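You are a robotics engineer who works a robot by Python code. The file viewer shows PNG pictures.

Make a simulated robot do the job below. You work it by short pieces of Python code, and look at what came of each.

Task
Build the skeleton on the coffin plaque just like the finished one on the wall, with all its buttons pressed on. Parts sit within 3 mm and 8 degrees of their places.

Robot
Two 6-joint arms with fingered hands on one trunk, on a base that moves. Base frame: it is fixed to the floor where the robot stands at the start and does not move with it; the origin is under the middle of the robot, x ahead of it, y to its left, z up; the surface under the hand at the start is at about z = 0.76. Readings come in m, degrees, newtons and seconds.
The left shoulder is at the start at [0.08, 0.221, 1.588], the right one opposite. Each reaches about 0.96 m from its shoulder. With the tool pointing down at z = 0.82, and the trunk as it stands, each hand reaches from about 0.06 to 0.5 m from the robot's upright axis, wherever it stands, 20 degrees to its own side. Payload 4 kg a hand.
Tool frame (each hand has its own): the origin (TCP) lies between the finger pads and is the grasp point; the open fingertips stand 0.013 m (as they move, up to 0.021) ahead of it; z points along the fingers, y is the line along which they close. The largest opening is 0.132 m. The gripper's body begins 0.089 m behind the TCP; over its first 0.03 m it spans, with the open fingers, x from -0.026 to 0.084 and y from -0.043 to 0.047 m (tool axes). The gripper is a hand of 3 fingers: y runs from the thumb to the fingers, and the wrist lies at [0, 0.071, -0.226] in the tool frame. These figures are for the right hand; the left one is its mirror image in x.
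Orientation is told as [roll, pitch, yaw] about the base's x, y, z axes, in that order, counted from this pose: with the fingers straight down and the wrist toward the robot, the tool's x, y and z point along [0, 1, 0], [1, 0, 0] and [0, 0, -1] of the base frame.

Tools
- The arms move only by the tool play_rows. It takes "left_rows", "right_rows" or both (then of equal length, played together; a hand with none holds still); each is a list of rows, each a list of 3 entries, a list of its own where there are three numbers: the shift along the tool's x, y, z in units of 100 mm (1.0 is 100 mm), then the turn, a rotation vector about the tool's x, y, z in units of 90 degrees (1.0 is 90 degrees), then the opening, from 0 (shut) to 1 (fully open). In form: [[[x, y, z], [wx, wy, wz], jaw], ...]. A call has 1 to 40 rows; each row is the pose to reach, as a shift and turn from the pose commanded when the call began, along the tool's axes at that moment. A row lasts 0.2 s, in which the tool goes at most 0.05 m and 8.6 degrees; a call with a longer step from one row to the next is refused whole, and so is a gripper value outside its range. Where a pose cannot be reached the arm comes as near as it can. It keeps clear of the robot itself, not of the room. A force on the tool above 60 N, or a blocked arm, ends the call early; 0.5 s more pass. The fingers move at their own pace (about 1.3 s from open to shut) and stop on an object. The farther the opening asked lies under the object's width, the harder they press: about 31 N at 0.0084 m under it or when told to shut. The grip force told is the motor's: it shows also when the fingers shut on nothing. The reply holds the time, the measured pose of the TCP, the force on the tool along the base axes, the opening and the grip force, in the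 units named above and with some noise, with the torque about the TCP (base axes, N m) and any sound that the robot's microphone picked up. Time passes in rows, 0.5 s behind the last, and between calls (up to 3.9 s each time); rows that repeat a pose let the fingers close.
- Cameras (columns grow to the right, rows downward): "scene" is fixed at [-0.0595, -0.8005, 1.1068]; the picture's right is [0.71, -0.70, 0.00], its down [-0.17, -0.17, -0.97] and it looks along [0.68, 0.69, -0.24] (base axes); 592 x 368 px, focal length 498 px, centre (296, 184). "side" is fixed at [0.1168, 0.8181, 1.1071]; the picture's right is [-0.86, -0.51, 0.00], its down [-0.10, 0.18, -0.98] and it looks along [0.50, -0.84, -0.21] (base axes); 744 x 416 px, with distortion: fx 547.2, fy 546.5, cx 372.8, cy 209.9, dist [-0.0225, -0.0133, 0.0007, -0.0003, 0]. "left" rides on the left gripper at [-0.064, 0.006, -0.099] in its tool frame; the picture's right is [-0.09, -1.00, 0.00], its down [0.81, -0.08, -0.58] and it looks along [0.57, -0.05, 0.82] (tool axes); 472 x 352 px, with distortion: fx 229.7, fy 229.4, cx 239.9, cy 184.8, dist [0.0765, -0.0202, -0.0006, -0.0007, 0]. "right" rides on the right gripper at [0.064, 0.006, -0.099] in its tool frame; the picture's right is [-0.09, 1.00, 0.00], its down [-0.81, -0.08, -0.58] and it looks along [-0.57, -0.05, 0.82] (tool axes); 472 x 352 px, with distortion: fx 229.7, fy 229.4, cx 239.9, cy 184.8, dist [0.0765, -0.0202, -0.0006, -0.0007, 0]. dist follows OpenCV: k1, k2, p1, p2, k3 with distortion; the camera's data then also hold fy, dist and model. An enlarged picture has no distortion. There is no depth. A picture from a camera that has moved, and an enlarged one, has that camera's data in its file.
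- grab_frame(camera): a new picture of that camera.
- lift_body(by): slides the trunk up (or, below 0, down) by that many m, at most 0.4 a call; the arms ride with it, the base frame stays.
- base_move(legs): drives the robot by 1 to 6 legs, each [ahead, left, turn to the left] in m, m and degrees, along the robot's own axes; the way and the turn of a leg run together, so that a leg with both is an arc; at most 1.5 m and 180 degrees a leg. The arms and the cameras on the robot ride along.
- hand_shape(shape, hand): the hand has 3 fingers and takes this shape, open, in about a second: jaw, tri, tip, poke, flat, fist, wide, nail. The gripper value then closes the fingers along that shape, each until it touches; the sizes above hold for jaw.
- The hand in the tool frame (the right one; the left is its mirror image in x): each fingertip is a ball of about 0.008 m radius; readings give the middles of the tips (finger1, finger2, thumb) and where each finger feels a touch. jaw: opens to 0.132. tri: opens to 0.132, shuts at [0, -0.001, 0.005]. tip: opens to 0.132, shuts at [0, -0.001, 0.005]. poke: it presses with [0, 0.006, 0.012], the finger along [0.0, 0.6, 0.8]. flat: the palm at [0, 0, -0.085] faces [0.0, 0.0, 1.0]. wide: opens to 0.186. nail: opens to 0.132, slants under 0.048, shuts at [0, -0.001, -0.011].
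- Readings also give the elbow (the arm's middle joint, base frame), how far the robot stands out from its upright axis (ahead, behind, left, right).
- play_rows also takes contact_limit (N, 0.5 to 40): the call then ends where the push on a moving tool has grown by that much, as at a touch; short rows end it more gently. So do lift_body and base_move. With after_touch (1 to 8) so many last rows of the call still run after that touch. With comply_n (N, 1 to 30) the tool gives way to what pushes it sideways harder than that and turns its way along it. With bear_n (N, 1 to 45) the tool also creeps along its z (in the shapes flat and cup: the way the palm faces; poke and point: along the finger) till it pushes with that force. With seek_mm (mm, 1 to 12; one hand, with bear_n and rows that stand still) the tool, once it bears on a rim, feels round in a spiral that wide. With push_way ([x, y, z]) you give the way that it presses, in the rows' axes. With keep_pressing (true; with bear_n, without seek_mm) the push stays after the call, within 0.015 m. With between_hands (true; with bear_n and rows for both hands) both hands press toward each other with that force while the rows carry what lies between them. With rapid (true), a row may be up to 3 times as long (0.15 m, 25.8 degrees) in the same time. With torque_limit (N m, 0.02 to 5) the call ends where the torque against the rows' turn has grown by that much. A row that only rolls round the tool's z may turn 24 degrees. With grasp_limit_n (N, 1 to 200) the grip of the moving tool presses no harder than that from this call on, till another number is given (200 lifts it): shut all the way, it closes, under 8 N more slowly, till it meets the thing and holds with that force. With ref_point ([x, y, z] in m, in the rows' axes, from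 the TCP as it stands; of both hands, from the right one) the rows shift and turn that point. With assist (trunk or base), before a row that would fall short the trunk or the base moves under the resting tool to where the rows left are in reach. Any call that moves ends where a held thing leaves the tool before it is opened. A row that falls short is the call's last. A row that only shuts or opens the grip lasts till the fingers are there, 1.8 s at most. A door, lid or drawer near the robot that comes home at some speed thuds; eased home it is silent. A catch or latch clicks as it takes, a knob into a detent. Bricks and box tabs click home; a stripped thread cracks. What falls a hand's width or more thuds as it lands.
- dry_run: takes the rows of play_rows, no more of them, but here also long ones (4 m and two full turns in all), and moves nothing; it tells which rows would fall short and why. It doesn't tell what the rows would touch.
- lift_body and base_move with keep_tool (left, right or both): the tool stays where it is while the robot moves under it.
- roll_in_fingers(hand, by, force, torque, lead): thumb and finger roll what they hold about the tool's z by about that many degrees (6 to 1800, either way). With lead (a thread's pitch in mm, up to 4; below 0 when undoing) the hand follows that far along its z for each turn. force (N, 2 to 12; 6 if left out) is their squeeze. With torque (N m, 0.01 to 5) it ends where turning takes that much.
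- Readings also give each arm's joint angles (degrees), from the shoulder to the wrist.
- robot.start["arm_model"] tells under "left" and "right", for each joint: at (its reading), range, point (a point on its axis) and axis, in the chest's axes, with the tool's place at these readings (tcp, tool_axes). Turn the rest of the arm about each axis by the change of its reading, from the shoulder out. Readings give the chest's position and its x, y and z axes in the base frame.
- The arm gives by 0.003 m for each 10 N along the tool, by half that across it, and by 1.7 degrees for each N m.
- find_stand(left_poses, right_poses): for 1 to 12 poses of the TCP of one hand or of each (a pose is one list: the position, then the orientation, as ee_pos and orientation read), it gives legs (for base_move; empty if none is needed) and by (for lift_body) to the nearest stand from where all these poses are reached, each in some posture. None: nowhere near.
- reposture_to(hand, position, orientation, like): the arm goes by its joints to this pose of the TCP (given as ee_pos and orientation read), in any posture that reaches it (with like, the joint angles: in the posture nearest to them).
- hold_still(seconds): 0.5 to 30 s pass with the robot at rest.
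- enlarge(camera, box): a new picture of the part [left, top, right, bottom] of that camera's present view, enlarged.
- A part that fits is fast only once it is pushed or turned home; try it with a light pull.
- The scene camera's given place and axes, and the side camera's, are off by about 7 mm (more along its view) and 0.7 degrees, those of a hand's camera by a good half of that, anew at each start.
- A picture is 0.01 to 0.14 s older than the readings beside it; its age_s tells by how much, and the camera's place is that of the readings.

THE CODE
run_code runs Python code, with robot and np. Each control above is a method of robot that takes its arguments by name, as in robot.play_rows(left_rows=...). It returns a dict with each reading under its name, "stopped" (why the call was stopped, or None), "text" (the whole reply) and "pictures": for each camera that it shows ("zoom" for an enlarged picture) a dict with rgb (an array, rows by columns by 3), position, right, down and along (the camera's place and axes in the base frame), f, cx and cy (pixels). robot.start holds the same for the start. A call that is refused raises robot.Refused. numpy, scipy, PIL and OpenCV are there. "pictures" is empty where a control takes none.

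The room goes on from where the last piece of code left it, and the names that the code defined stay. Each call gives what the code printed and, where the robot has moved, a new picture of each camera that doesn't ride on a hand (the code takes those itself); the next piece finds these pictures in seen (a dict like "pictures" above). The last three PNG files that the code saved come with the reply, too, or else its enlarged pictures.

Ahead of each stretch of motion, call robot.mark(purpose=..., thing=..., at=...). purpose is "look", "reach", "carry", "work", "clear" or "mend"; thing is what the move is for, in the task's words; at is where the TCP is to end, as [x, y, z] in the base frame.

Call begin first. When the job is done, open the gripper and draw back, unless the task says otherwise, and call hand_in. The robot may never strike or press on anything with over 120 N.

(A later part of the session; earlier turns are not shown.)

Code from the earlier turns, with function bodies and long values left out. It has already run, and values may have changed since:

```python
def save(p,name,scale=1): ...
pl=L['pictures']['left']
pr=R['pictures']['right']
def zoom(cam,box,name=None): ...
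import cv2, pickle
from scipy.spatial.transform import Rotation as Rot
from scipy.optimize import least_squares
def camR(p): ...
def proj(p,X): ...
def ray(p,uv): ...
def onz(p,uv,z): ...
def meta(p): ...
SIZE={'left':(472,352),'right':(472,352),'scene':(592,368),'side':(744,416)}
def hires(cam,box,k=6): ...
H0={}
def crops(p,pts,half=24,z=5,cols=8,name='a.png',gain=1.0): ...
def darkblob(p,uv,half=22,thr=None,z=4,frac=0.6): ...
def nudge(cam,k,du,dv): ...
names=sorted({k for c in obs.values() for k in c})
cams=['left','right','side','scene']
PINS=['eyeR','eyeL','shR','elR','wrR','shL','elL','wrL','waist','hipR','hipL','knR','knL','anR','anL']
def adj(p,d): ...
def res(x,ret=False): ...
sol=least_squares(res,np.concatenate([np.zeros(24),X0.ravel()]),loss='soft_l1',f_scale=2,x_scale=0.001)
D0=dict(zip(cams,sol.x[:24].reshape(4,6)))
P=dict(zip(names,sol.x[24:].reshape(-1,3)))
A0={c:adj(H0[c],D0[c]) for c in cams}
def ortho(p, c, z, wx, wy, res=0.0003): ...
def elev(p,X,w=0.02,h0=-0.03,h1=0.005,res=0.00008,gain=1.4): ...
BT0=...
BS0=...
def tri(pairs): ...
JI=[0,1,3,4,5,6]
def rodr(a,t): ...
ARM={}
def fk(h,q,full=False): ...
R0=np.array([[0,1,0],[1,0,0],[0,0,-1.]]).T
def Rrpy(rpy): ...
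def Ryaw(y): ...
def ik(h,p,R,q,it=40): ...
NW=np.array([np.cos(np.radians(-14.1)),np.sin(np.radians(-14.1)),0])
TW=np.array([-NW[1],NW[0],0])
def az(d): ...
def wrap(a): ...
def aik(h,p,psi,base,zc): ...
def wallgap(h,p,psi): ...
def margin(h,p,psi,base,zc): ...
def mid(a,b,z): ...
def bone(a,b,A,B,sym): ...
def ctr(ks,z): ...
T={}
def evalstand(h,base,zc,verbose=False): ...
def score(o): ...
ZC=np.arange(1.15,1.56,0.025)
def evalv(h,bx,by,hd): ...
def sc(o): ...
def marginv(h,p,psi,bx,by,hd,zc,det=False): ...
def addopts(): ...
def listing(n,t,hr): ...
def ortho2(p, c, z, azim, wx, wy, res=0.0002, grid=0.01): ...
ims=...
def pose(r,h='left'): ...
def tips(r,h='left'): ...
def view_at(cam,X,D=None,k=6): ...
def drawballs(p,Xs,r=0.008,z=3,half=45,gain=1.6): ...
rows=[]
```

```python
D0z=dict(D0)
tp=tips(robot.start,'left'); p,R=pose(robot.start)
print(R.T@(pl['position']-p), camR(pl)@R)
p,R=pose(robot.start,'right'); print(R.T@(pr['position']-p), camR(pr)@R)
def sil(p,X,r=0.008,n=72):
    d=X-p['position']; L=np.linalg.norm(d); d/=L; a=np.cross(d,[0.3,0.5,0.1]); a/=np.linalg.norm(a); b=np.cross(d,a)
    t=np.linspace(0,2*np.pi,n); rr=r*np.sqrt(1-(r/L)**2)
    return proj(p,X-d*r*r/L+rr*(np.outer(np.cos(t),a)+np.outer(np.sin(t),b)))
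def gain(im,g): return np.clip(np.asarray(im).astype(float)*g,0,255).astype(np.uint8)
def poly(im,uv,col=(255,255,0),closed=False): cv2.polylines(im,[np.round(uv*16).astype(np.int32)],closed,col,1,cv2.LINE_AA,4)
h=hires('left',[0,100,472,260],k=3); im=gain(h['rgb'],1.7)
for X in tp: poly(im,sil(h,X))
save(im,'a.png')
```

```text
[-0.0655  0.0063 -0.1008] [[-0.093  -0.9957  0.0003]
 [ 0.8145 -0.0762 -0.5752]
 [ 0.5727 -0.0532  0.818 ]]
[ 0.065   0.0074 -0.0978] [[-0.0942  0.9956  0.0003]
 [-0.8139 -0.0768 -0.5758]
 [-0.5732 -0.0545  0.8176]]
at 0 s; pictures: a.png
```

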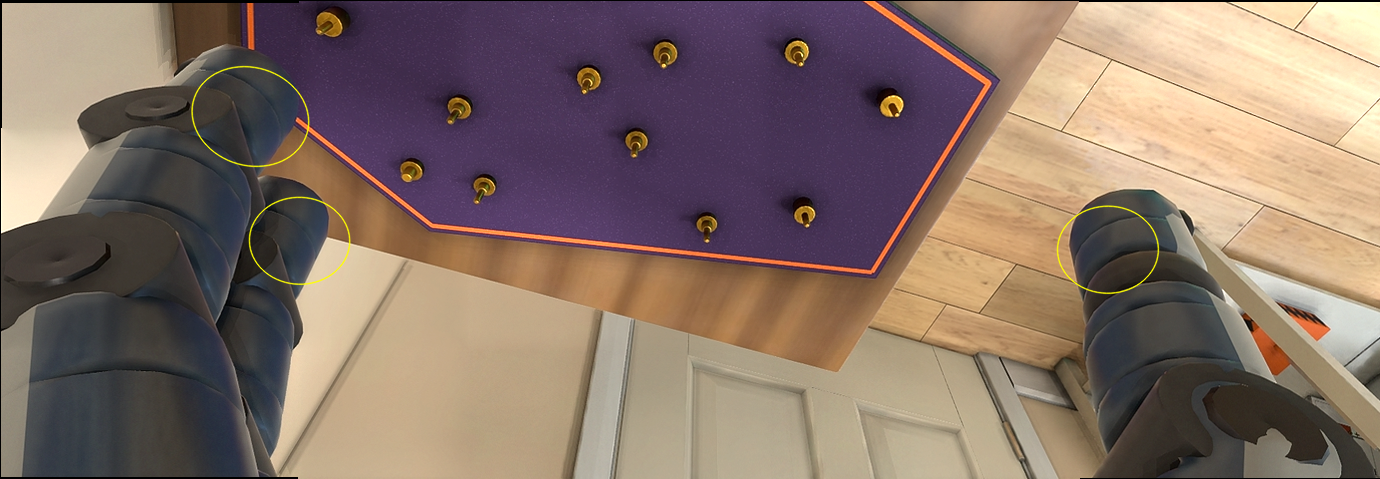

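```python
def fitball(p,X,guess,a0,a1,r=0.008,rng=5,chan=None):
    # fit silhouette arc (angles in picture, deg; 90 = down); returns image point of the ball's centre
    g=cv2.GaussianBlur(p['rgb'].astype(np.float32),(0,0),0.8); c=proj(p,X); s=sil(p,X,r,181)-c
    ang=np.degrees(np.arctan2(s[:,1],s[:,0])); m=((ang-a0)%360)<=(a1-a0); s=s[m]; n=s/np.linalg.norm(s,axis=1)[:,None]
    best=(-1,None)
    for du in np.arange(-rng,rng+.1,0.33):
        for dv in np.arange(-rng,rng+.1,0.33):
            q=c+guess+[du,dv]+s
            a=cv2.remap(g,(q+n)[None,:,0].astype(np.float32),(q+n)[None,:,1].astype(np.float32),cv2.INTER_LINEAR)
            b=cv2.remap(g,(q-n)[None,:,0].astype(np.float32),(q-n)[None,:,1].astype(np.float32),cv2.INTER_LINEAR)
            v=np.sqrt(np.linalg.norm(a-b,axis=-1)).sum()
            if v>best[0]: best=(v,c+guess+[du,dv])
    return best[1]
NOM={'right':np.array([[0.012,0.074,0.005],[-0.012,0.074,0.005],[0,-0.075,0.004]])}; NOM['left']=NOM['right']*[-1,1,1]
G={('left','side'):[((12,-12),20,160),((10,-14),10,140),((4,-10),70,170)],('left','scene'):[((6,-9),40,170),((14,-9),50,170),((9,-7),10,120)],
   ('right','side'):[((0,-2),10,150),((0,-2),10,100),((-2,0),60,170)],('right','scene'):[((7,-2),40,170),((5,-2),40,170),((0,0),10,110)]}
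tipobs=[];ims=[]
for (h,cam),gs in G.items():
    p,R=pose(robot.start,h); row=[]
    for X,Xn,(g,a0,a1) in zip(tips(robot.start,h),p+NOM[h]@R.T,gs):
        q=view_at(cam,X); uv=fitball(q,X,np.array(g),a0,a1); raw=dict(q); raw.update({k:H0[cam][k] for k in('position','right','down','along')})
        tipobs.append((cam,raw,Xn,uv)); Xf=q['position']+ray(q,uv)*np.linalg.norm(X-q['position']); row.append(drawballs(q,[Xf],half=45))
    ims.append(np.hstack(row))
save(np.vstack([np.hstack(ims[:2]),np.hstack(ims[2:])]),'a.png')
def res2(x):
    D=dict(zip(cams,x[:24].reshape(4,6)))
    r=[(q['position']*0)[:0] for _,q,_,_ in tipobs[:1]]
    for cam,q,X,uv in tipobs: r.append((proj(adj(q,D[cam]),X)-uv)/2.5)
    return np.concatenate([res(x)]+r)
sol2=least_squares(res2,sol.x,loss='soft_l1',f_scale=2,x_scale=0.001)
D0=dict(zip(cams,sol2.x[:24].reshape(4,6))); Pold=P; P=dict(zip(names,sol2.x[24:].reshape(-1,3)))
for c in cams: print(c,D0[c][:3]*1000,np.degrees(D0[c][3:]))
print(np.round(res2(sol2.x)[-24:]*2.5,1))
for k in ('eyeL','anL','thA0','faB0','skA','pvW'): print(k,P[k],(P[k]-Pold[k])*1000)
A0={c:adj(H0[c],D0[c]) for c in cams}
p,R=pose(robot.start); print('cam in tool',R.T@(A0['left']['position']-p))
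h=hires('left',[0,100,472,260],k=3); h=adj(h,D0['left']); im=gain(h['rgb'],1.7)
for X in p+NOM['left']@R.T: poly(im,sil(h,X))
save(im,'b.png')
```

```text
left [0.7468 1.6767 3.3327] [0.2497 0.185  0.1298]
right [-1.4083 -0.7361  0.4492] [ 0.0047 -0.2231  0.0405]
side [  1.677    1.4364 -10.4816] [ 0.2102 -0.4039 -0.0448]
scene [2.9285 3.5136 5.2723] [-0.0406 -0.0216 -0.1532]
[-0.7  4.  -3.8  4.6  1.   0.6 -0.2  5.1 -1.9  5.1 -0.4  3.4 -0.1 -2.3  1.7 -2.6  3.7 -5.5 -1.6 -2.   1.2 -1.3  1.6 -5.2]
eyeL [0.8551 0.2104 0.8017] [-1.1148  4.1416 -2.6716]
anL [0.5852 0.303  0.8021] [-2.0426  4.2439 -2.6057]
thA0 [0.5389 0.0666 0.7758] [-1.6902  3.3466 -2.4003]
faB0 [ 0.6898 -0.1805  0.7837] [-0.6767  2.4583 -2.3677]
skA [ 0.6018 -0.4317  0.7759] [-0.4223  1.3242 -2.262 ]
pvW [ 0.4219 -0.3713  0.776 ] [-1.1162  1.357  -2.254 ]
cam in tool [-0.0623  0.0053 -0.099 ]
at 0 s; pictures: a.png, b.png
```

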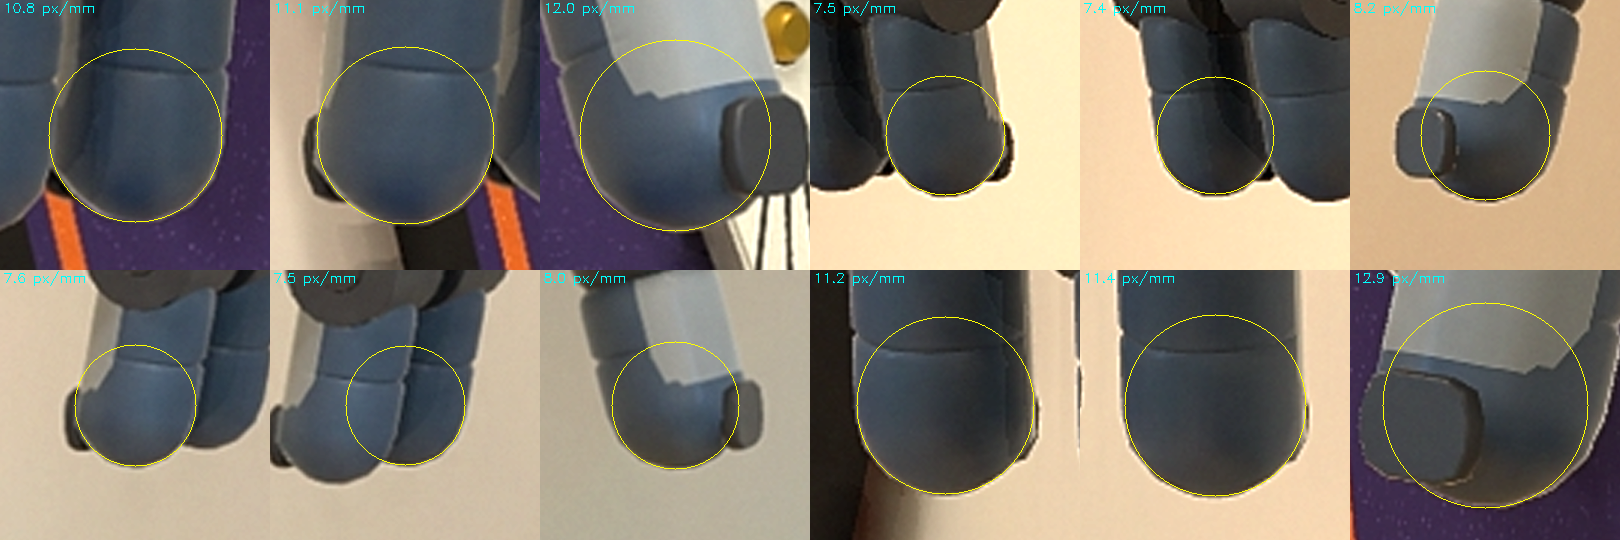

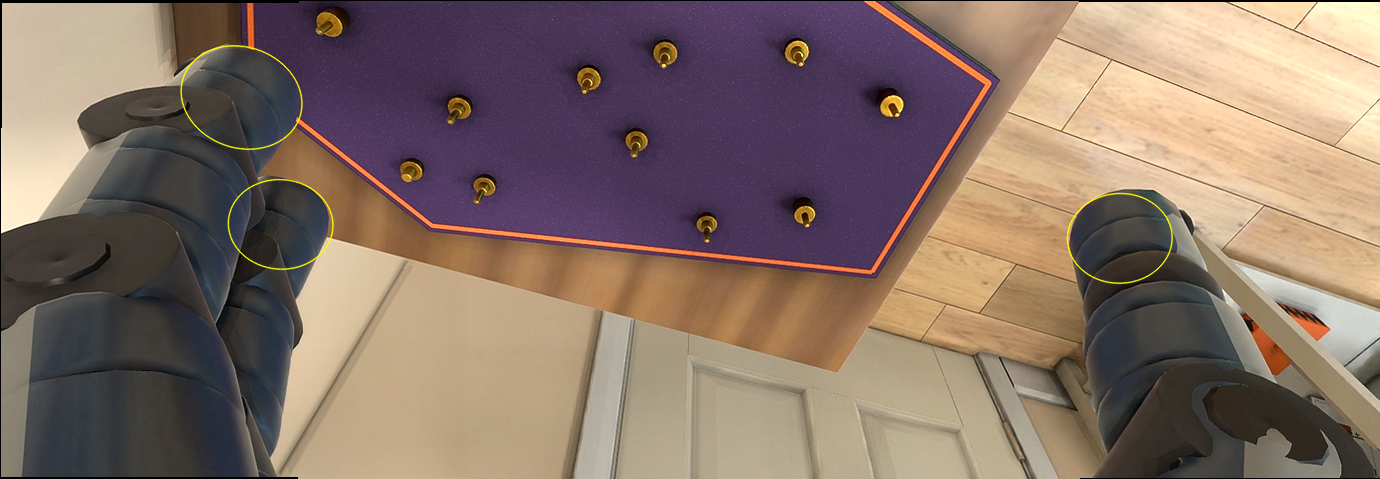

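```python
BTN={k:tri([(A0['scene'],np.array(BT0[k])/0.7),(A0['side'],np.array(BS0[k])/0.6)]) for k in BT0}
ZT=float(P['t1FL'][2]); print('tray',ZT,'plaque',P['cFL'][2],'tips',P['waist'][2])
print('chair',onz(A0['side'],np.array((1547,440))/0.6,0.45),onz(adj(robot.start['pictures']['side'],D0['side']),np.array([(672,318.),(612,362.)]),0.45))
S=robot.start; LOG=[]
UP=np.array([0,0,1.])
def torows(path,h='left',ref=None):
    p0,Rr=ref if ref is not None else pose(S,h); rows=[]; prev=np.zeros(3)
    for p,R,j in path:
        w=Rot.from_matrix(Rr.T@R).as_rotvec(); n=np.linalg.norm(w)
        if n>1e-6:
            w2=w*(1-2*np.pi/n)
            if np.linalg.norm(w2-prev)<np.linalg.norm(w-prev): w=w2
        prev=w
        rows.append([(Rr.T@(p-p0)*10).tolist(),(w/(np.pi/2)).tolist(),float(np.clip(j,0,1))])
    return rows
def show(r,h='left'):
    print('t',r['t'],'stop',r['stopped'],'pos',r[h+'_ee_pos'],'rpy',r[h+'_orientation'],'F',r[h+'_contact_force'],'T',r[h+'_ft_torque'],'open',r[h+'_opening'],'grip',r[h+'_grasp_force'])
    print('  tips',r[h+'_fingertips'],'q',r[h+'_joint angles'],'chest',r['chest position'])
    known=set(robot.start.keys())
    ex=[l for l in r['text'].split('\n') if l.split(':')[0] not in known]
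    if ex: print('  |',' | '.join(ex))
def upd(r,quiet=False):
    global S
    S={k:v for k,v in r.items() if k!='pictures'}; LOG.append(S)
    if not quiet: show(r)
    return r
def bez(ctrl,s):
    c=[np.asarray(x,float) for x in ctrl]
    while len(c)>1: c=[(1-s)*a+s*b for a,b in zip(c[:-1],c[1:])]
    return c[0]
def sstep(s,a=0,b=1):
    u=np.clip((s-a)/(b-a),0,1); return u*u*(3-2*u)
def sample(fn,vmax=0.04,wmax=8.0,nmin=3,n=None,ramp=3):
    # fn(s)->(p,R,j); equalised rows with ease in and out
    ss=np.linspace(0,1,241); ps=[fn(s) for s in ss]
    c=np.array([max(np.linalg.norm(b[0]-a[0])/vmax,np.degrees(Rot.from_matrix(a[1].T@b[1]).magnitude())/wmax,1e-6) for a,b in zip(ps[:-1],ps[1:])])
    C=np.r_[0,np.cumsum(c)]
    def prof(N):
        i=np.arange(N); return np.minimum(1,np.minimum((i+0.8)/ramp,(N-1-i+0.5)/ramp))
    if n is None:
        n=nmin
        while prof(n).sum()<C[-1]: n+=1
    v=prof(n); u=np.cumsum(v)/v.sum()*C[-1]
    return [fn(s) for s in np.interp(u,C,ss)]
def chestT(r=None):
    r=r or S; Rc=np.array(r['chest axes']).T; u,s,vt=np.linalg.svd(Rc); return np.array(r['chest position']),u@vt
def checkpath(path,h='left',chest=None,q=None,verbose=True):
    pc,Rc=chest or chestT(); q=np.array(S[h+'_joint angles'])[JI] if q is None else q; Q=[q]; E=0
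    for p,R,j in path:
        q,e=ik(h,Rc.T@(p-pc),Rc.T@R,q); Q.append(q); E=max(E,e)
    Q=np.array(Q); rng=ARM[h]['rng']; m=np.minimum(Q-rng[:,0],rng[:,1]-Q)[1:].min(0)
    if verbose: print('rows',len(path),'ikerr %.4f'%E,'margins',np.round(m),'maxstep',np.round(np.abs(np.diff(Q,axis=0)).max(0)),'end',np.round(Q[-1]))
    return Q,m,E
# first move
BASE=np.array([0.1236,-0.062]); HD=-32.1; DZ=-0.105
def tobody(p): return Rot.from_euler('z',-HD,degrees=True).apply(p-np.r_[BASE,0])
faBc=(P['faB0']+P['faB1'])/2; yB=wrap(az(P['faB1']-P['faB0'])+90)
pL0,RL0=pose(S); pL1=tobody(faBc+[0,0,0.045])-[0,0,DZ]; yL1=yB-HD; print(pL1,yL1,yB)
pR0,RR0=pose(S,'right'); pc,Rc=chestT(); pp,RRq=fk('right',[20,-12,48,0,-70,0]); pR1=pc+Rc@pp; RR1=Rc@RRq
print(pR1,Rot.from_matrix(RR1@R0.T).as_euler('xyz',degrees=True))
wR=Rot.from_matrix(RR1@RR0.T).as_rotvec()
fR=lambda s:(bez([pR0,[0.20,-0.33,0.93],[0.19,-0.28,0.88],pR1],s),Rot.from_rotvec(wR*s).as_matrix()@RR0,1-0.8*sstep(s,0,0.6))
fL=lambda s:(bez([pL0,(pL0+pL1)/2-[0,0,0.02],pL1],s),Ryaw(yL1*s),1-(1-0.032/0.132)*sstep(s,0.1,0.9))
pathR=sample(fR,vmax=0.045); pathL=sample(fL,n=len(pathR))
checkpath(pathR,'right'); checkpath(pathL,'left')
print(np.array([p for p,_,_ in pathR]))
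print(robot.dry_run(left_rows=torows(pathL),right_rows=torows(pathR,'right'))['text'])
```

```text
tray 0.7694386314855107 plaque 0.7783462190820245 tips 0.8018693739802194
chair [ 0.587  -0.6339  0.45  ] [[ 0.1045 -0.9468  0.45  ]
 [ 0.2253 -0.5597  0.45  ]]
[0.5222 0.1923 0.9337] -68.28984207567132 -100.38984207567131
[ 0.1581 -0.2487  0.6823] [ -0.0059  -6.0078 -20.0003]
rows 16 ikerr 0.0000 margins [ 83.  42.  43. 152. -11. 152.] maxstep [ 1.  8. 11.  2.  8.  3.] end [ 20. -12.  48.  -0. -70.   0.]
rows 16 ikerr 1.2557 margins [  96. -637.   -2.  -50.  -84.   -2.] maxstep [  1. 305.  38. 179. 285. 177.] end [ -11.  736.   67. -214.  105.  121.]
[[ 0.5548 -0.3766  0.9661]
 [ 0.5289 -0.373   0.9633]
 [ 0.4888 -0.3671  0.9585]
 [ 0.446  -0.3602  0.9526]
 [ 0.4035 -0.3526  0.9456]
 [ 0.3615 -0.344   0.937 ]
 [ 0.3203 -0.3343  0.9259]
 [ 0.2807 -0.3231  0.9111]
 [ 0.2443 -0.3102  0.8906]
 [ 0.2141 -0.2962  0.8624]
 [ 0.1925 -0.2824  0.8271]
 [ 0.1785 -0.2704  0.7875]
 [ 0.169  -0.2605  0.7459]
 [ 0.1627 -0.2535  0.7107]
 [ 0.1592 -0.2499  0.6894]
 [ 0.1581 -0.2487  0.6823]]
left hand would fall short: row 3, 4, 5, 6, 7, 8, 9, 10, 11, 12, 13, 14, 15, 16 (row 3: joint 5 at its end (1 is at the shoulder); short by 0.016 m and 5.0 degrees; another posture of the arm reaches the last pose; with assist the robot looks for a place from which the rows are in reach)
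right hand would fall short: row 1, 2, 3, 4, 5, 6, 7, 8, 9, 10, 11, 12, 13 (row 1: joint 5 at its end (1 is at the shoulder); short by 0.011 m and 0.0 degrees; another posture of the arm reaches the last pose; with assist the robot looks for a place from which the rows are in reach)
left fingertips at the last pose, as now bent (base frame): [[0.534, 0.12, 0.932], [0.556, 0.129, 0.932], [0.49, 0.263, 0.933]]
right fingertips at the last pose, as now bent (base frame): [[0.232, -0.262, 0.684], [0.223, -0.284, 0.684], [0.088, -0.222, 0.669]]
at 0 s; pictures: scene, side
```

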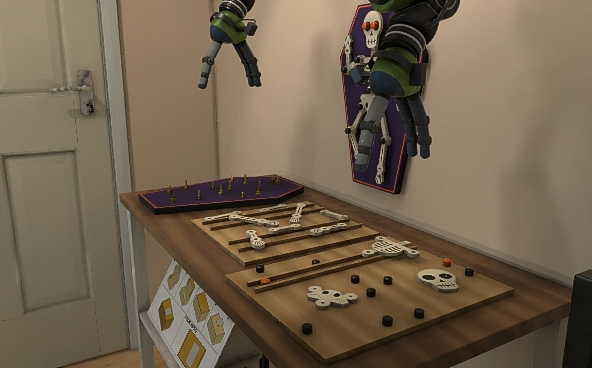

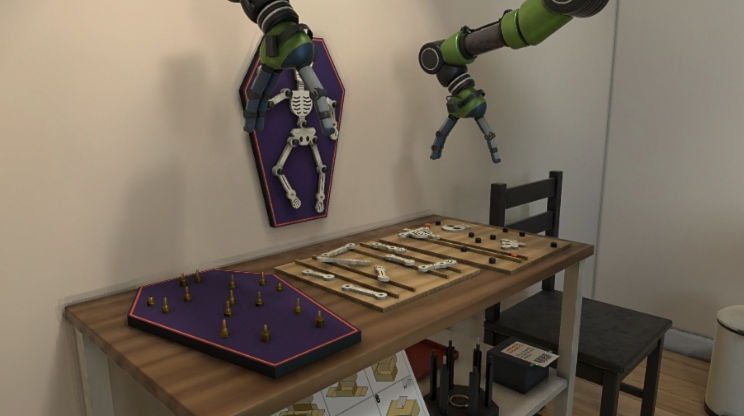

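```python
def qnow(h='left'): return np.array(S[h+'_joint angles'])[JI]
def easewrist(fn,h='left',lim=109,chest=None,q=None):
    # lean the tool where the wrist pitch would pass its end; returns a new path function
    pc,Rc=chest or chestT(); q=qnow(h) if q is None else q; ss=np.linspace(0,1,61); Ws=[]
    for s in ss:
        p,R,j=fn(s); Rn=R
        for it in range(6):
            q,e=ik(h,Rc.T@(p-pc),Rc.T@Rn,q); ex=-lim-q[4]
            if ex<0.05: break
            a=Rc@fk(h,q,True)[3][4]; Rn=rodr(a,np.radians(ex*1.2))@Rn
        Ws.append(Rot.from_matrix(Rn@R.T).as_rotvec())
    Ws=np.array(Ws)
    if np.abs(Ws).max()<1e-6: return fn
    from scipy.ndimage import gaussian_filter1d
    Ws=gaussian_filter1d(Ws,2.5,axis=0,mode='nearest')*1.1
    def f2(s):
        p,R,j=fn(s); w=np.array([np.interp(s,ss,Ws[:,i]) for i in range(3)])*min(1,s/0.03,(1-s)/0.03)
        return p,Rot.from_rotvec(w).as_matrix()@R,j
    return f2
pR1=np.array([0.17,-0.26,0.70]); RR1=Rrpy([0,-6,-20]); wR=Rot.from_matrix(RR1@RR0.T).as_rotvec()
fR2=easewrist(fR,'right')
pc,Rc=chestT(); qe,e=ik('left',Rc.T@(pL1-pc),Rc.T@Ryaw(yL1),[-10,40,40,-40,-90,50]); print(qe,e)
qs,e=ik('left',Rc.T@(pL0-pc),Rc.T@RL0,qnow()); print(qs,e)
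def fL(s):
    p,R=fk('left',qs+(qe-qs)*s); return pc+Rc@p,Rc@R,1-(1-0.032/0.132)*sstep(s,0.1,0.9)
pathR=sample(fR2,vmax=0.045); pathL=sample(fL,n=len(pathR))
checkpath(pathR,'right'); checkpath(pathL,'left')
print(np.array([np.r_[p,Rot.from_matrix(R@R0.T).as_euler('xyz',degrees=True)] for p,R,_ in pathL]))
print(np.array([np.r_[p,Rot.from_matrix(R@R0.T).as_euler('xyz',degrees=True)] for p,R,_ in pathR]))
print(robot.dry_run(left_rows=torows(pathL),right_rows=torows(pathR,'right'))['text'])
```

```text
[ -11.4149   16.4729   66.4944  -33.8272 -104.7598  -59.2658] 4.338290312489576e-08
[  -6.8713   67.8581    0.5       4.3881 -101.9202    6.1488] 0.0057607519778119
rows 18 ikerr 0.0000 margins [ 82.  42.  41. 152.  -1. 152.] maxstep [ 1.  8. 12.  2.  8.  3.] end [ 23. -14.  55.  -1. -75.  -2.]
rows 18 ikerr 0.0000 margins [ 96.  65.  11. 130.   2. 113.] maxstep [0. 4. 5. 3. 4. 5.] end [ -11.   16.   66.  -34. -105.  -59.]
[[  0.695    0.1391   1.0841  -0.7032  -6.4213  -1.2411]
 [  0.6946   0.1392   1.0748  -0.7528  -6.9753  -3.9113]
 [  0.6929   0.1395   1.0606  -0.7389  -7.7313  -8.0967]
 [  0.6895   0.1401   1.0459  -0.6164  -8.3851 -12.6201]
 [  0.6847   0.1411   1.0317  -0.4026  -8.8628 -17.1772]
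 [  0.6782   0.1423   1.0181  -0.121   -9.1514 -21.7587]
 [  0.6702   0.1441   1.0052   0.2031  -9.2406 -26.3534]
 [  0.6607   0.1463   0.9931   0.5421  -9.1227 -30.9486]
 [  0.6496   0.1491   0.9818   0.8674  -8.7932 -35.531 ]
 [  0.6371   0.1524   0.9714   1.1496  -8.2508 -40.0867]
 [  0.6231   0.1565   0.962    1.3593  -7.4974 -44.6029]
 [  0.6076   0.1612   0.9538   1.4677  -6.5387 -49.0678]
 [  0.5908   0.1667   0.9468   1.447   -5.3832 -53.4716]
 [  0.5727   0.173    0.9411   1.2709  -4.0429 -57.8069]
 [  0.5533   0.1802   0.9369   0.9148  -2.5323 -62.069 ]
 [  0.5363   0.1867   0.9347   0.4642  -1.156  -65.5634]
 [  0.5257   0.1909   0.9339   0.1238  -0.2906 -67.6197]
 [  0.5222   0.1923   0.9337   0.      -0.     -68.2898]]
[[  0.5631  -0.3777   0.967   -0.5078  -2.0015   0.4541]
 [  0.5561  -0.3767   0.9662  -1.7075  -6.2731   1.3243]
 [  0.5456  -0.3753   0.9651  -3.7564 -12.8662   2.9016]
 [  0.5344  -0.3738   0.9639  -6.431  -20.222    5.0863]
 [  0.4929  -0.3677   0.959   -7.0058 -21.4673   4.7749]
 [  0.4516  -0.3612   0.9535  -7.2485 -21.9164   4.0623]
 [  0.4105  -0.3539   0.9469  -7.1797 -21.807    2.9562]
 [  0.3698  -0.3459   0.939   -6.8443 -21.3432   1.4872]
 [  0.3298  -0.3368   0.9291  -5.9972 -19.9139  -0.5966]
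 [  0.2909  -0.3266   0.9161  -4.5735 -17.0578  -3.3966]
 [  0.2545  -0.3148   0.8983  -2.7302 -12.503   -6.8124]
 [  0.2232  -0.3018   0.8735  -0.8765  -6.3902 -10.4863]
 [  0.2001  -0.2887   0.8408  -0.2379  -4.085  -13.2911]
 [  0.186   -0.2776   0.8027  -0.1808  -4.6847 -15.4862]
 [  0.1778  -0.2689   0.7622  -0.1148  -5.2601 -17.4532]
 [  0.1732  -0.2635   0.7278  -0.0526  -5.6875 -18.9217]
 [  0.1708  -0.2608   0.707   -0.0133  -5.9241 -19.7377]
 [  0.17    -0.26     0.7      0.      -6.     -20.    ]]
left hand would fall short: row 1 (row 1: joint 5 at its end (1 is at the shoulder); short by 0.01 m and 2.0 degrees; another posture of the arm reaches the last pose; with assist the robot looks for a place from which the rows are in reach)
right hand would fall short: row 2 (row 2: joint 5 at its end (1 is at the shoulder); short by 0.009 m and 5.0 degrees; another posture of the arm reaches the last pose; with assist the robot looks for a place from which the rows are in reach)
left fingertips at the last pose, as now bent (base frame): [[0.534, 0.12, 0.932], [0.556, 0.129, 0.932], [0.49, 0.263, 0.933]]
right fingertips at the last pose, as now bent (base frame): [[0.243, -0.273, 0.702], [0.235, -0.295, 0.702], [0.1, -0.233, 0.687]]
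at 0 s; pictures: scene, side
```

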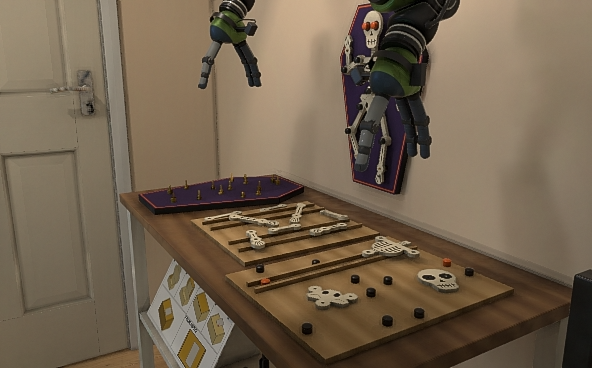

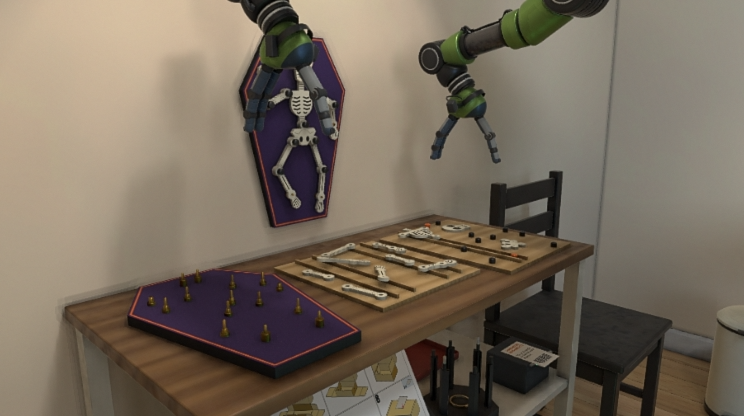

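```python
SAG=np.array([0,0,0.007])
def jointfn(h,ctrl,jf,pend=None,Rend=None):
    pc,Rc=chestT(); p0,Rr=pose(S,h)
    def raw(s):
        p,R=fk(h,bez(ctrl,s)); return pc+Rc@p,Rc@R
    a,Ra=raw(0); b,Rb=raw(1); d0=p0-a; w0=Rot.from_matrix(Rr@Ra.T).as_rotvec()
    d1=d0 if pend is None else pend-b; w1=w0 if Rend is None else Rot.from_matrix(Rend@Rb.T).as_rotvec()
    def f(s):
        p,R=raw(s); return p+d0*(1-s)+d1*s,Rot.from_rotvec(w0*(1-s)+w1*s).as_matrix()@R,jf(s)
    return f
def checkpath(path,h='left',chest=None,q=None,verbose=True):
    pc,Rc=chest or chestT(); q=qnow(h) if q is None else q; Q=[q]; E=0
    for p,R,j in path:
        q,e=ik(h,Rc.T@(p+SAG-pc),Rc.T@R,q); Q.append(q); E=max(E,e)
    Q=np.array(Q); rng=ARM[h]['rng']; m=np.minimum(Q-rng[:,0],rng[:,1]-Q)[1:].min(0)
    if verbose: print('rows',len(path),'ikerr %.4f'%E,'margins',np.round(m),'maxstep',np.round(np.abs(np.diff(Q,axis=0)).max(0)),'end',np.round(Q[-1]))
    return Q,m,E
fL=jointfn('left',[qnow(),(qnow()+qe)/2+[0,0,0,0,4,0],qe],lambda s:1-(1-0.032/0.132)*sstep(s,0.1,0.9),pL1,Ryaw(yL1))
fR=jointfn('right',[qnow('right'),[18,5,85,-7,-108,-10],[22,-24,108,-2,-108,-4],[23,-14,55,-1,-75,-2]],lambda s:1-0.8*sstep(s,0,0.6))
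pathR=sample(fR,vmax=0.045); pathL=sample(fL,n=len(pathR))
print(np.array([np.r_[p,Rot.from_matrix(R@R0.T).as_euler('xyz',degrees=True)] for p,R,_ in pathL])[::2])
print(np.array([np.r_[p,p@NW,Rot.from_matrix(R@R0.T).as_euler('xyz',degrees=True)] for p,R,_ in pathR]))
print(robot.dry_run(left_rows=torows(pathL),right_rows=torows(pathR,'right'))['text'])
```

```text
[[  0.6645   0.1425   1.0522  -0.1817  -0.6886  -1.5058]
 [  0.6614   0.1439   1.025   -0.6724  -4.1272 -10.4124]
 [  0.6488   0.1473   0.9946  -0.2123  -7.0312 -22.5953]
 [  0.6267   0.1534   0.9698   0.8315  -7.8651 -35.1478]
 [  0.5957   0.1632   0.9507   1.6176  -6.5683 -47.6426]
 [  0.5564   0.1779   0.9381   1.327   -3.3692 -59.686 ]
 [  0.5262   0.1906   0.934    0.2026  -0.4063 -67.353 ]]
[[  0.561   -0.378    0.9592   0.6361  -0.5253  -2.0215  -0.5986]
 [  0.5422  -0.376    0.9418   0.6174  -1.4838  -6.1042  -2.3541]
 [  0.506   -0.3698   0.9223   0.5809  -2.1509 -10.3364  -4.8817]
 [  0.4652  -0.3609   0.9066   0.5392  -2.2397 -12.935   -7.3418]
 [  0.4245  -0.3505   0.8918   0.4971  -1.9912 -14.2567  -9.6642]
 [  0.3848  -0.3391   0.875    0.4558  -1.5635 -14.6117 -11.8676]
 [  0.347   -0.3272   0.8546   0.4163  -1.07   -14.1894 -13.9034]
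 [  0.3118  -0.315    0.8301   0.3792  -0.6016 -13.1866 -15.6995]
 [  0.2791  -0.3029   0.8024   0.3444  -0.2133 -11.8101 -17.215 ]
 [  0.248   -0.2907   0.7728   0.3114   0.0778 -10.2216 -18.4561]
 [  0.2176  -0.2784   0.7427   0.2788   0.2781  -8.515  -19.4515]
 [  0.1919  -0.2677   0.7179   0.2514   0.387   -7.0325 -20.1134]
 [  0.1762  -0.261    0.7036   0.2345   0.4322  -6.1192 -20.4421]
 [  0.1708  -0.2588   0.699    0.2287   0.4444  -5.8106 -20.5404]]
every row is in reach
left fingertips at the last pose, as now bent (base frame): [[0.534, 0.12, 0.932], [0.556, 0.129, 0.932], [0.49, 0.263, 0.933]]
right fingertips at the last pose, as now bent (base frame): [[0.244, -0.272, 0.701], [0.236, -0.295, 0.701], [0.101, -0.231, 0.686]]
at 0 s; pictures: scene, side
```

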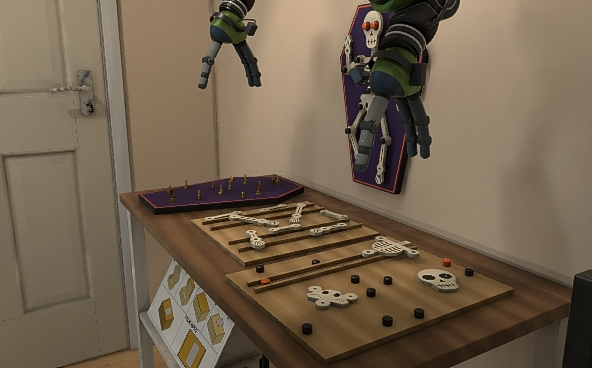

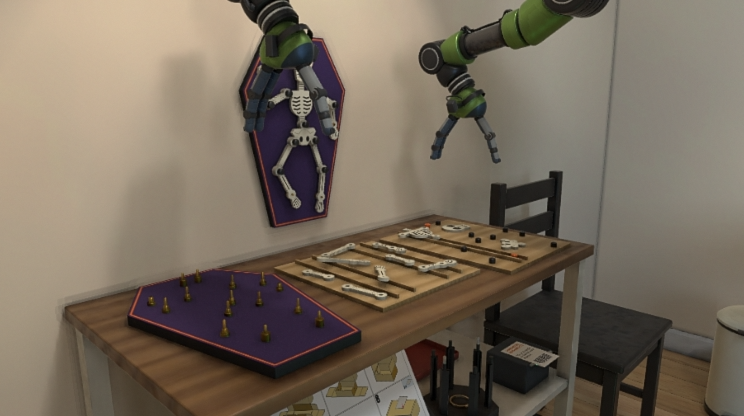

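```python
robot.mark(purpose='reach',thing='forearm bone',at=[float(v) for v in faBc])
r=upd(robot.play_rows(left_rows=torows(pathL),right_rows=torows(pathR,'right'))); show(r,'right'); print(r['stands out'],r['robot x, y, heading'])
g=robot.grab_frame(camera='left')['pictures']['left']; p,R=pose(S); print(R.T@(g['position']-p),camR(g)@R)
save(g,'a.png',2)
```

```text
t 4.2 stop None pos [0.5189, 0.1918, 0.9373] rpy [0.1, 0.1, -68.0] F [-0.6, -0.4, 0.3] T [0.04, -0.01, 0.0] open 0.0325 grip 0.1
  tips [[-0.0128, 0.0239, 0.0047], [0.0123, 0.0245, 0.0055], [-0.0004, -0.025, 0.0036]] q [-11.4, 15.4, 0.0, 68.9, -34.0, -105.8, -59.7] chest [0.0015, -0.001, 1.5867]
  | left joints allow a turn about the tool's z of: [110.0, -20.0] | right joints allow a turn about the tool's z of: [170.0, -170.0]
t 4.2 stop None pos [0.1719, -0.2558, 0.6971] rpy [0.3, -5.9, -20.5] F [0.6, 0.3, -0.1] T [0.0, 0.0, 0.01] open 0.0252 grip 0.0
  tips [[0.0117, 0.021, 0.0051], [-0.0117, 0.0206, 0.0048], [0.0007, -0.0217, 0.0038]] q [21.5, -13.3, 0.0, 53.9, -0.3, -74.7, -1.0] chest [0.0015, -0.001, 1.5867]
  | left joints allow a turn about the tool's z of: [110.0, -20.0] | right joints allow a turn about the tool's z of: [170.0, -170.0]
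[0.599, 0.29, 0.305, 0.33] [0.0019, 0.0007, -0.0]
[-0.0639  0.0052 -0.1009] [[-0.0921 -0.9958  0.0016]
 [ 0.8152 -0.0763 -0.5741]
 [ 0.5718 -0.0515  0.8188]]
at 4 s; pictures: scene, side, a.png
```

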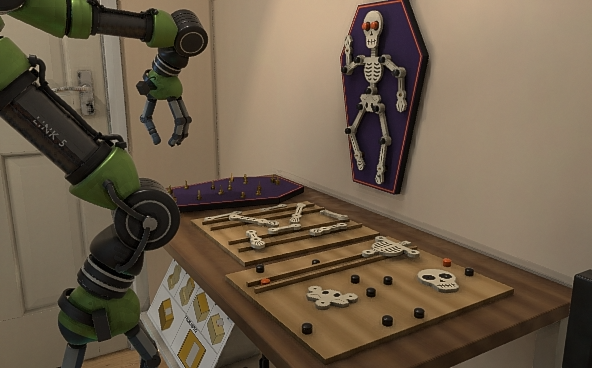

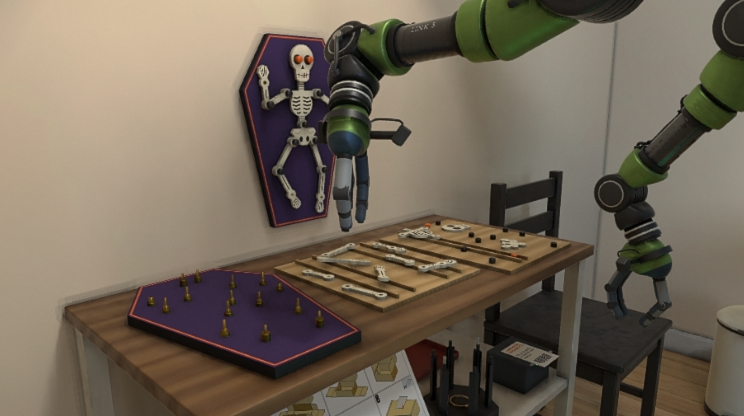

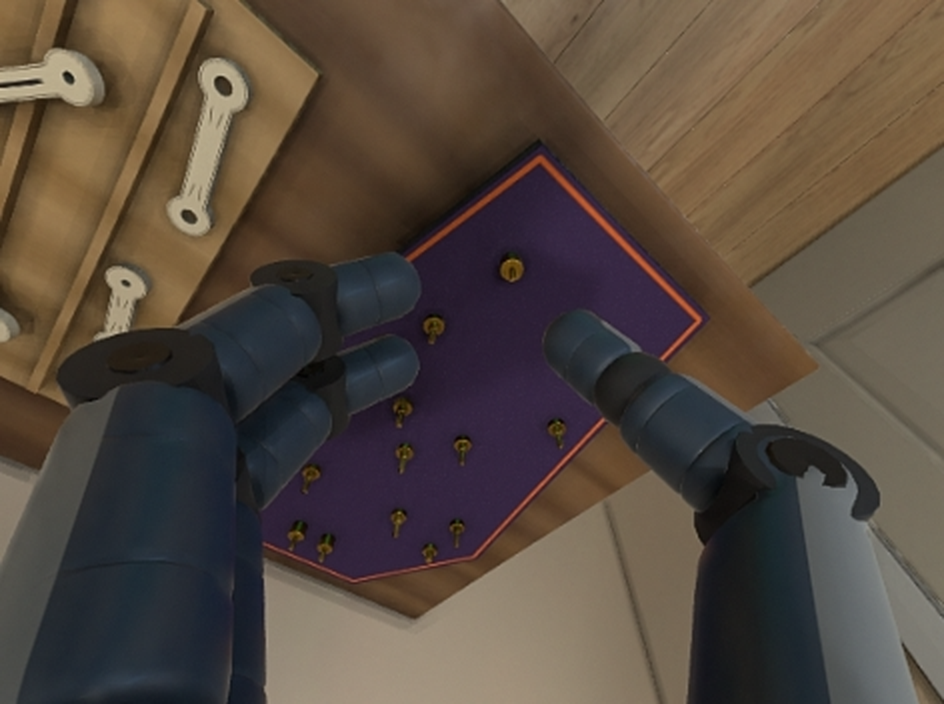

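```python
VIEWS=[]
def keep(p,tag):
    p=dict(p); p['tag']=tag; p['S']=dict(S); VIEWS.append(p); return p
a=hires('scene',[335,0,435,198]); b=hires('side',[300,130,400,240]); c=hires('scene',[125,85,205,155]); 
v1=keep(hires('left',[0,10,380,310],k=4),'v1')
save(a,'a.png'); 
Hh=max(b['rgb'].shape[0],c['rgb'].shape[0]); pad=lambda im:np.pad(im,((0,Hh-im.shape[0]),(0,0),(0,0)))
save(cv2.resize(gain(np.hstack([pad(b['rgb']),pad(c['rgb'])]),1.4),None,fx=1.4,fy=1.4,interpolation=cv2.INTER_CUBIC),'b.png')
q=adj(v1,D0['left']); im=gain(v1['rgb'],1.4)
for k in PINS+['thA0','thA1','uaA0','shA0','cFR','cFL','t1FL']: cv2.drawMarker(im,tuple(int(round(x)) for x in proj(q,P[k])),(255,0,0),cv2.MARKER_CROSS,10)
for X in tips(S): poly(im,sil(q,X))
save(im,'c.png')
```

```text
at 4 s; pictures: a.png, b.png, c.png
```

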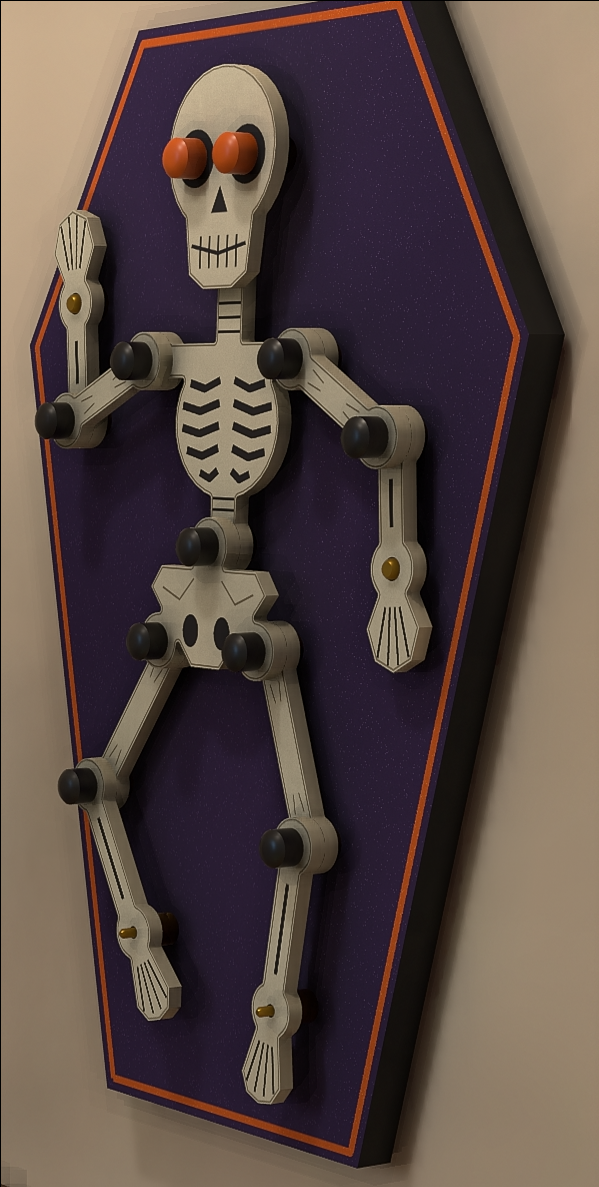

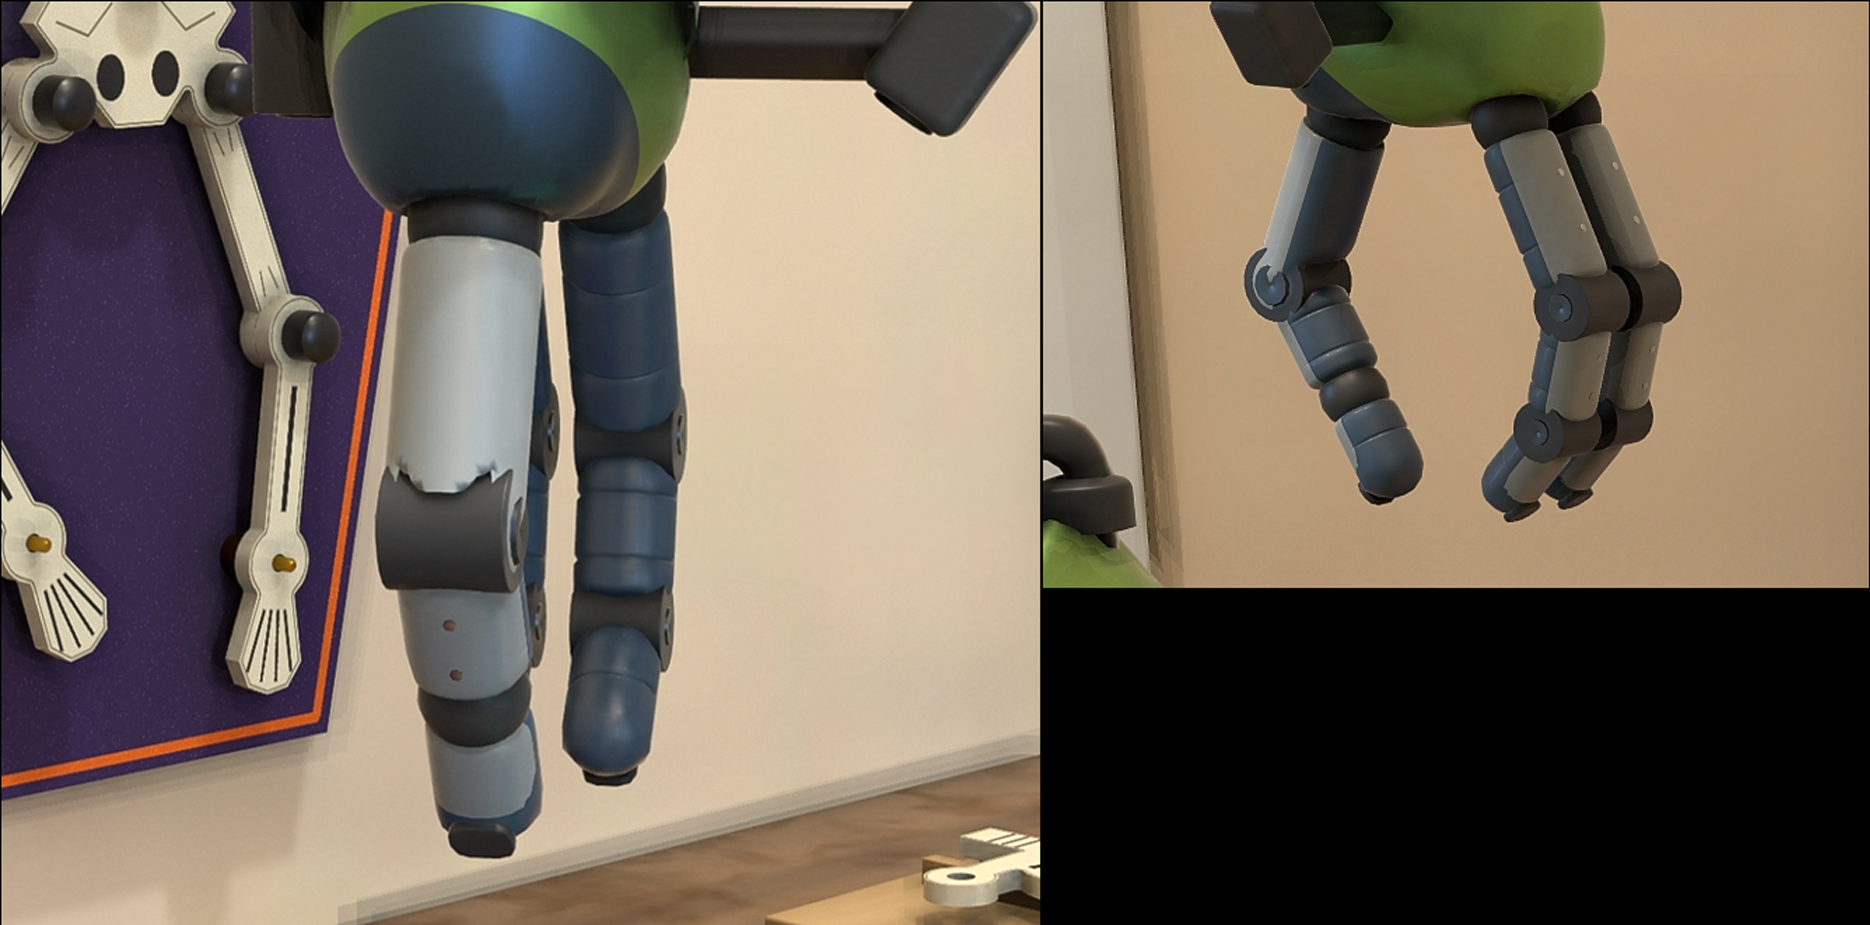

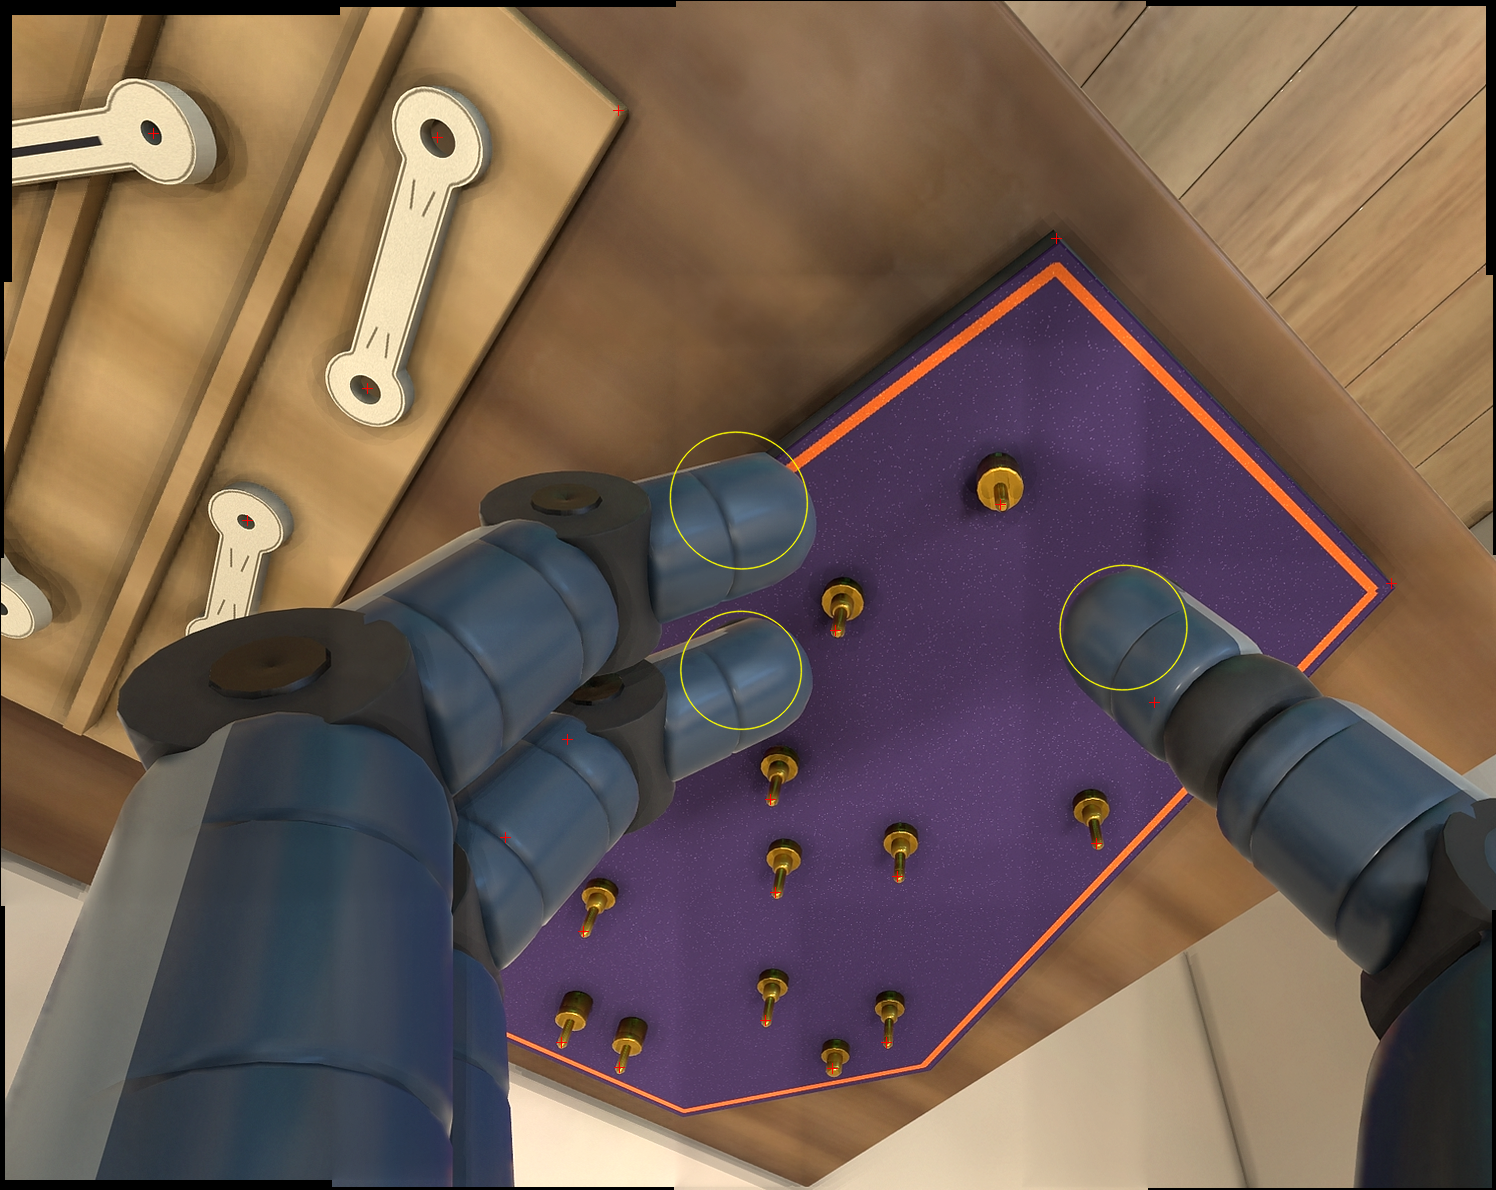

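```python
th=np.radians(HD); V=np.array([[np.sin(th)/th,-(1-np.cos(th))/th],[(1-np.cos(th))/th,np.sin(th)/th]])
leg=np.linalg.solve(V,BASE-np.array(S['robot x, y, heading'][:2])); print(leg)
r=upd(robot.base_move(legs=[[float(leg[0]),float(leg[1]),HD]])); print(r['robot x, y, heading'],r['stands out'],r['right_ee_pos'])
if r['stopped'] is None:
    r=upd(robot.lift_body(by=DZ)); print(r['robot x, y, heading'],r['right_ee_pos'])
g=robot.grab_frame(camera='left')['pictures']['left']; p,R=pose(S); print(R.T@(g['position']-p),camR(g)@R)
save(g,'a.png',2)
```

```text
[ 0.1361 -0.027 ]
t 10.2 stop stopped in leg 1: the robot was blocked (the scanner: something stands in the base's way); the commanded pose is now the measured one pos [0.6583, -0.1301, 0.9377] rpy [0.1, -0.1, -96.5] F [0.3, -0.2, 0.2] T [-0.04, 0.0, 0.01] open 0.0325 grip 0.1
  tips [[-0.0128, 0.0239, 0.0047], [0.0123, 0.0245, 0.0055], [-0.0004, -0.025, 0.0036]] q [-11.4, 15.3, 0.0, 69.0, -34.0, -105.9, -59.7] chest [0.1116, -0.0544, 1.5881]
  | stops so far: 1 | stopped in leg 1: the robot was blocked (the scanner: something stands in the base's way); the commanded pose is now the measured one
[0.1119, -0.0544, -28.5] [0.599, 0.29, 0.305, 0.33] [0.1401, -0.3593, 0.696]
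[-0.064   0.0069 -0.1   ] [[-0.0916 -0.9958 -0.003 ]
 [ 0.8149 -0.0733 -0.5749]
 [ 0.5723 -0.0551  0.8182]]
at 10 s; pictures: scene, side, a.png
```

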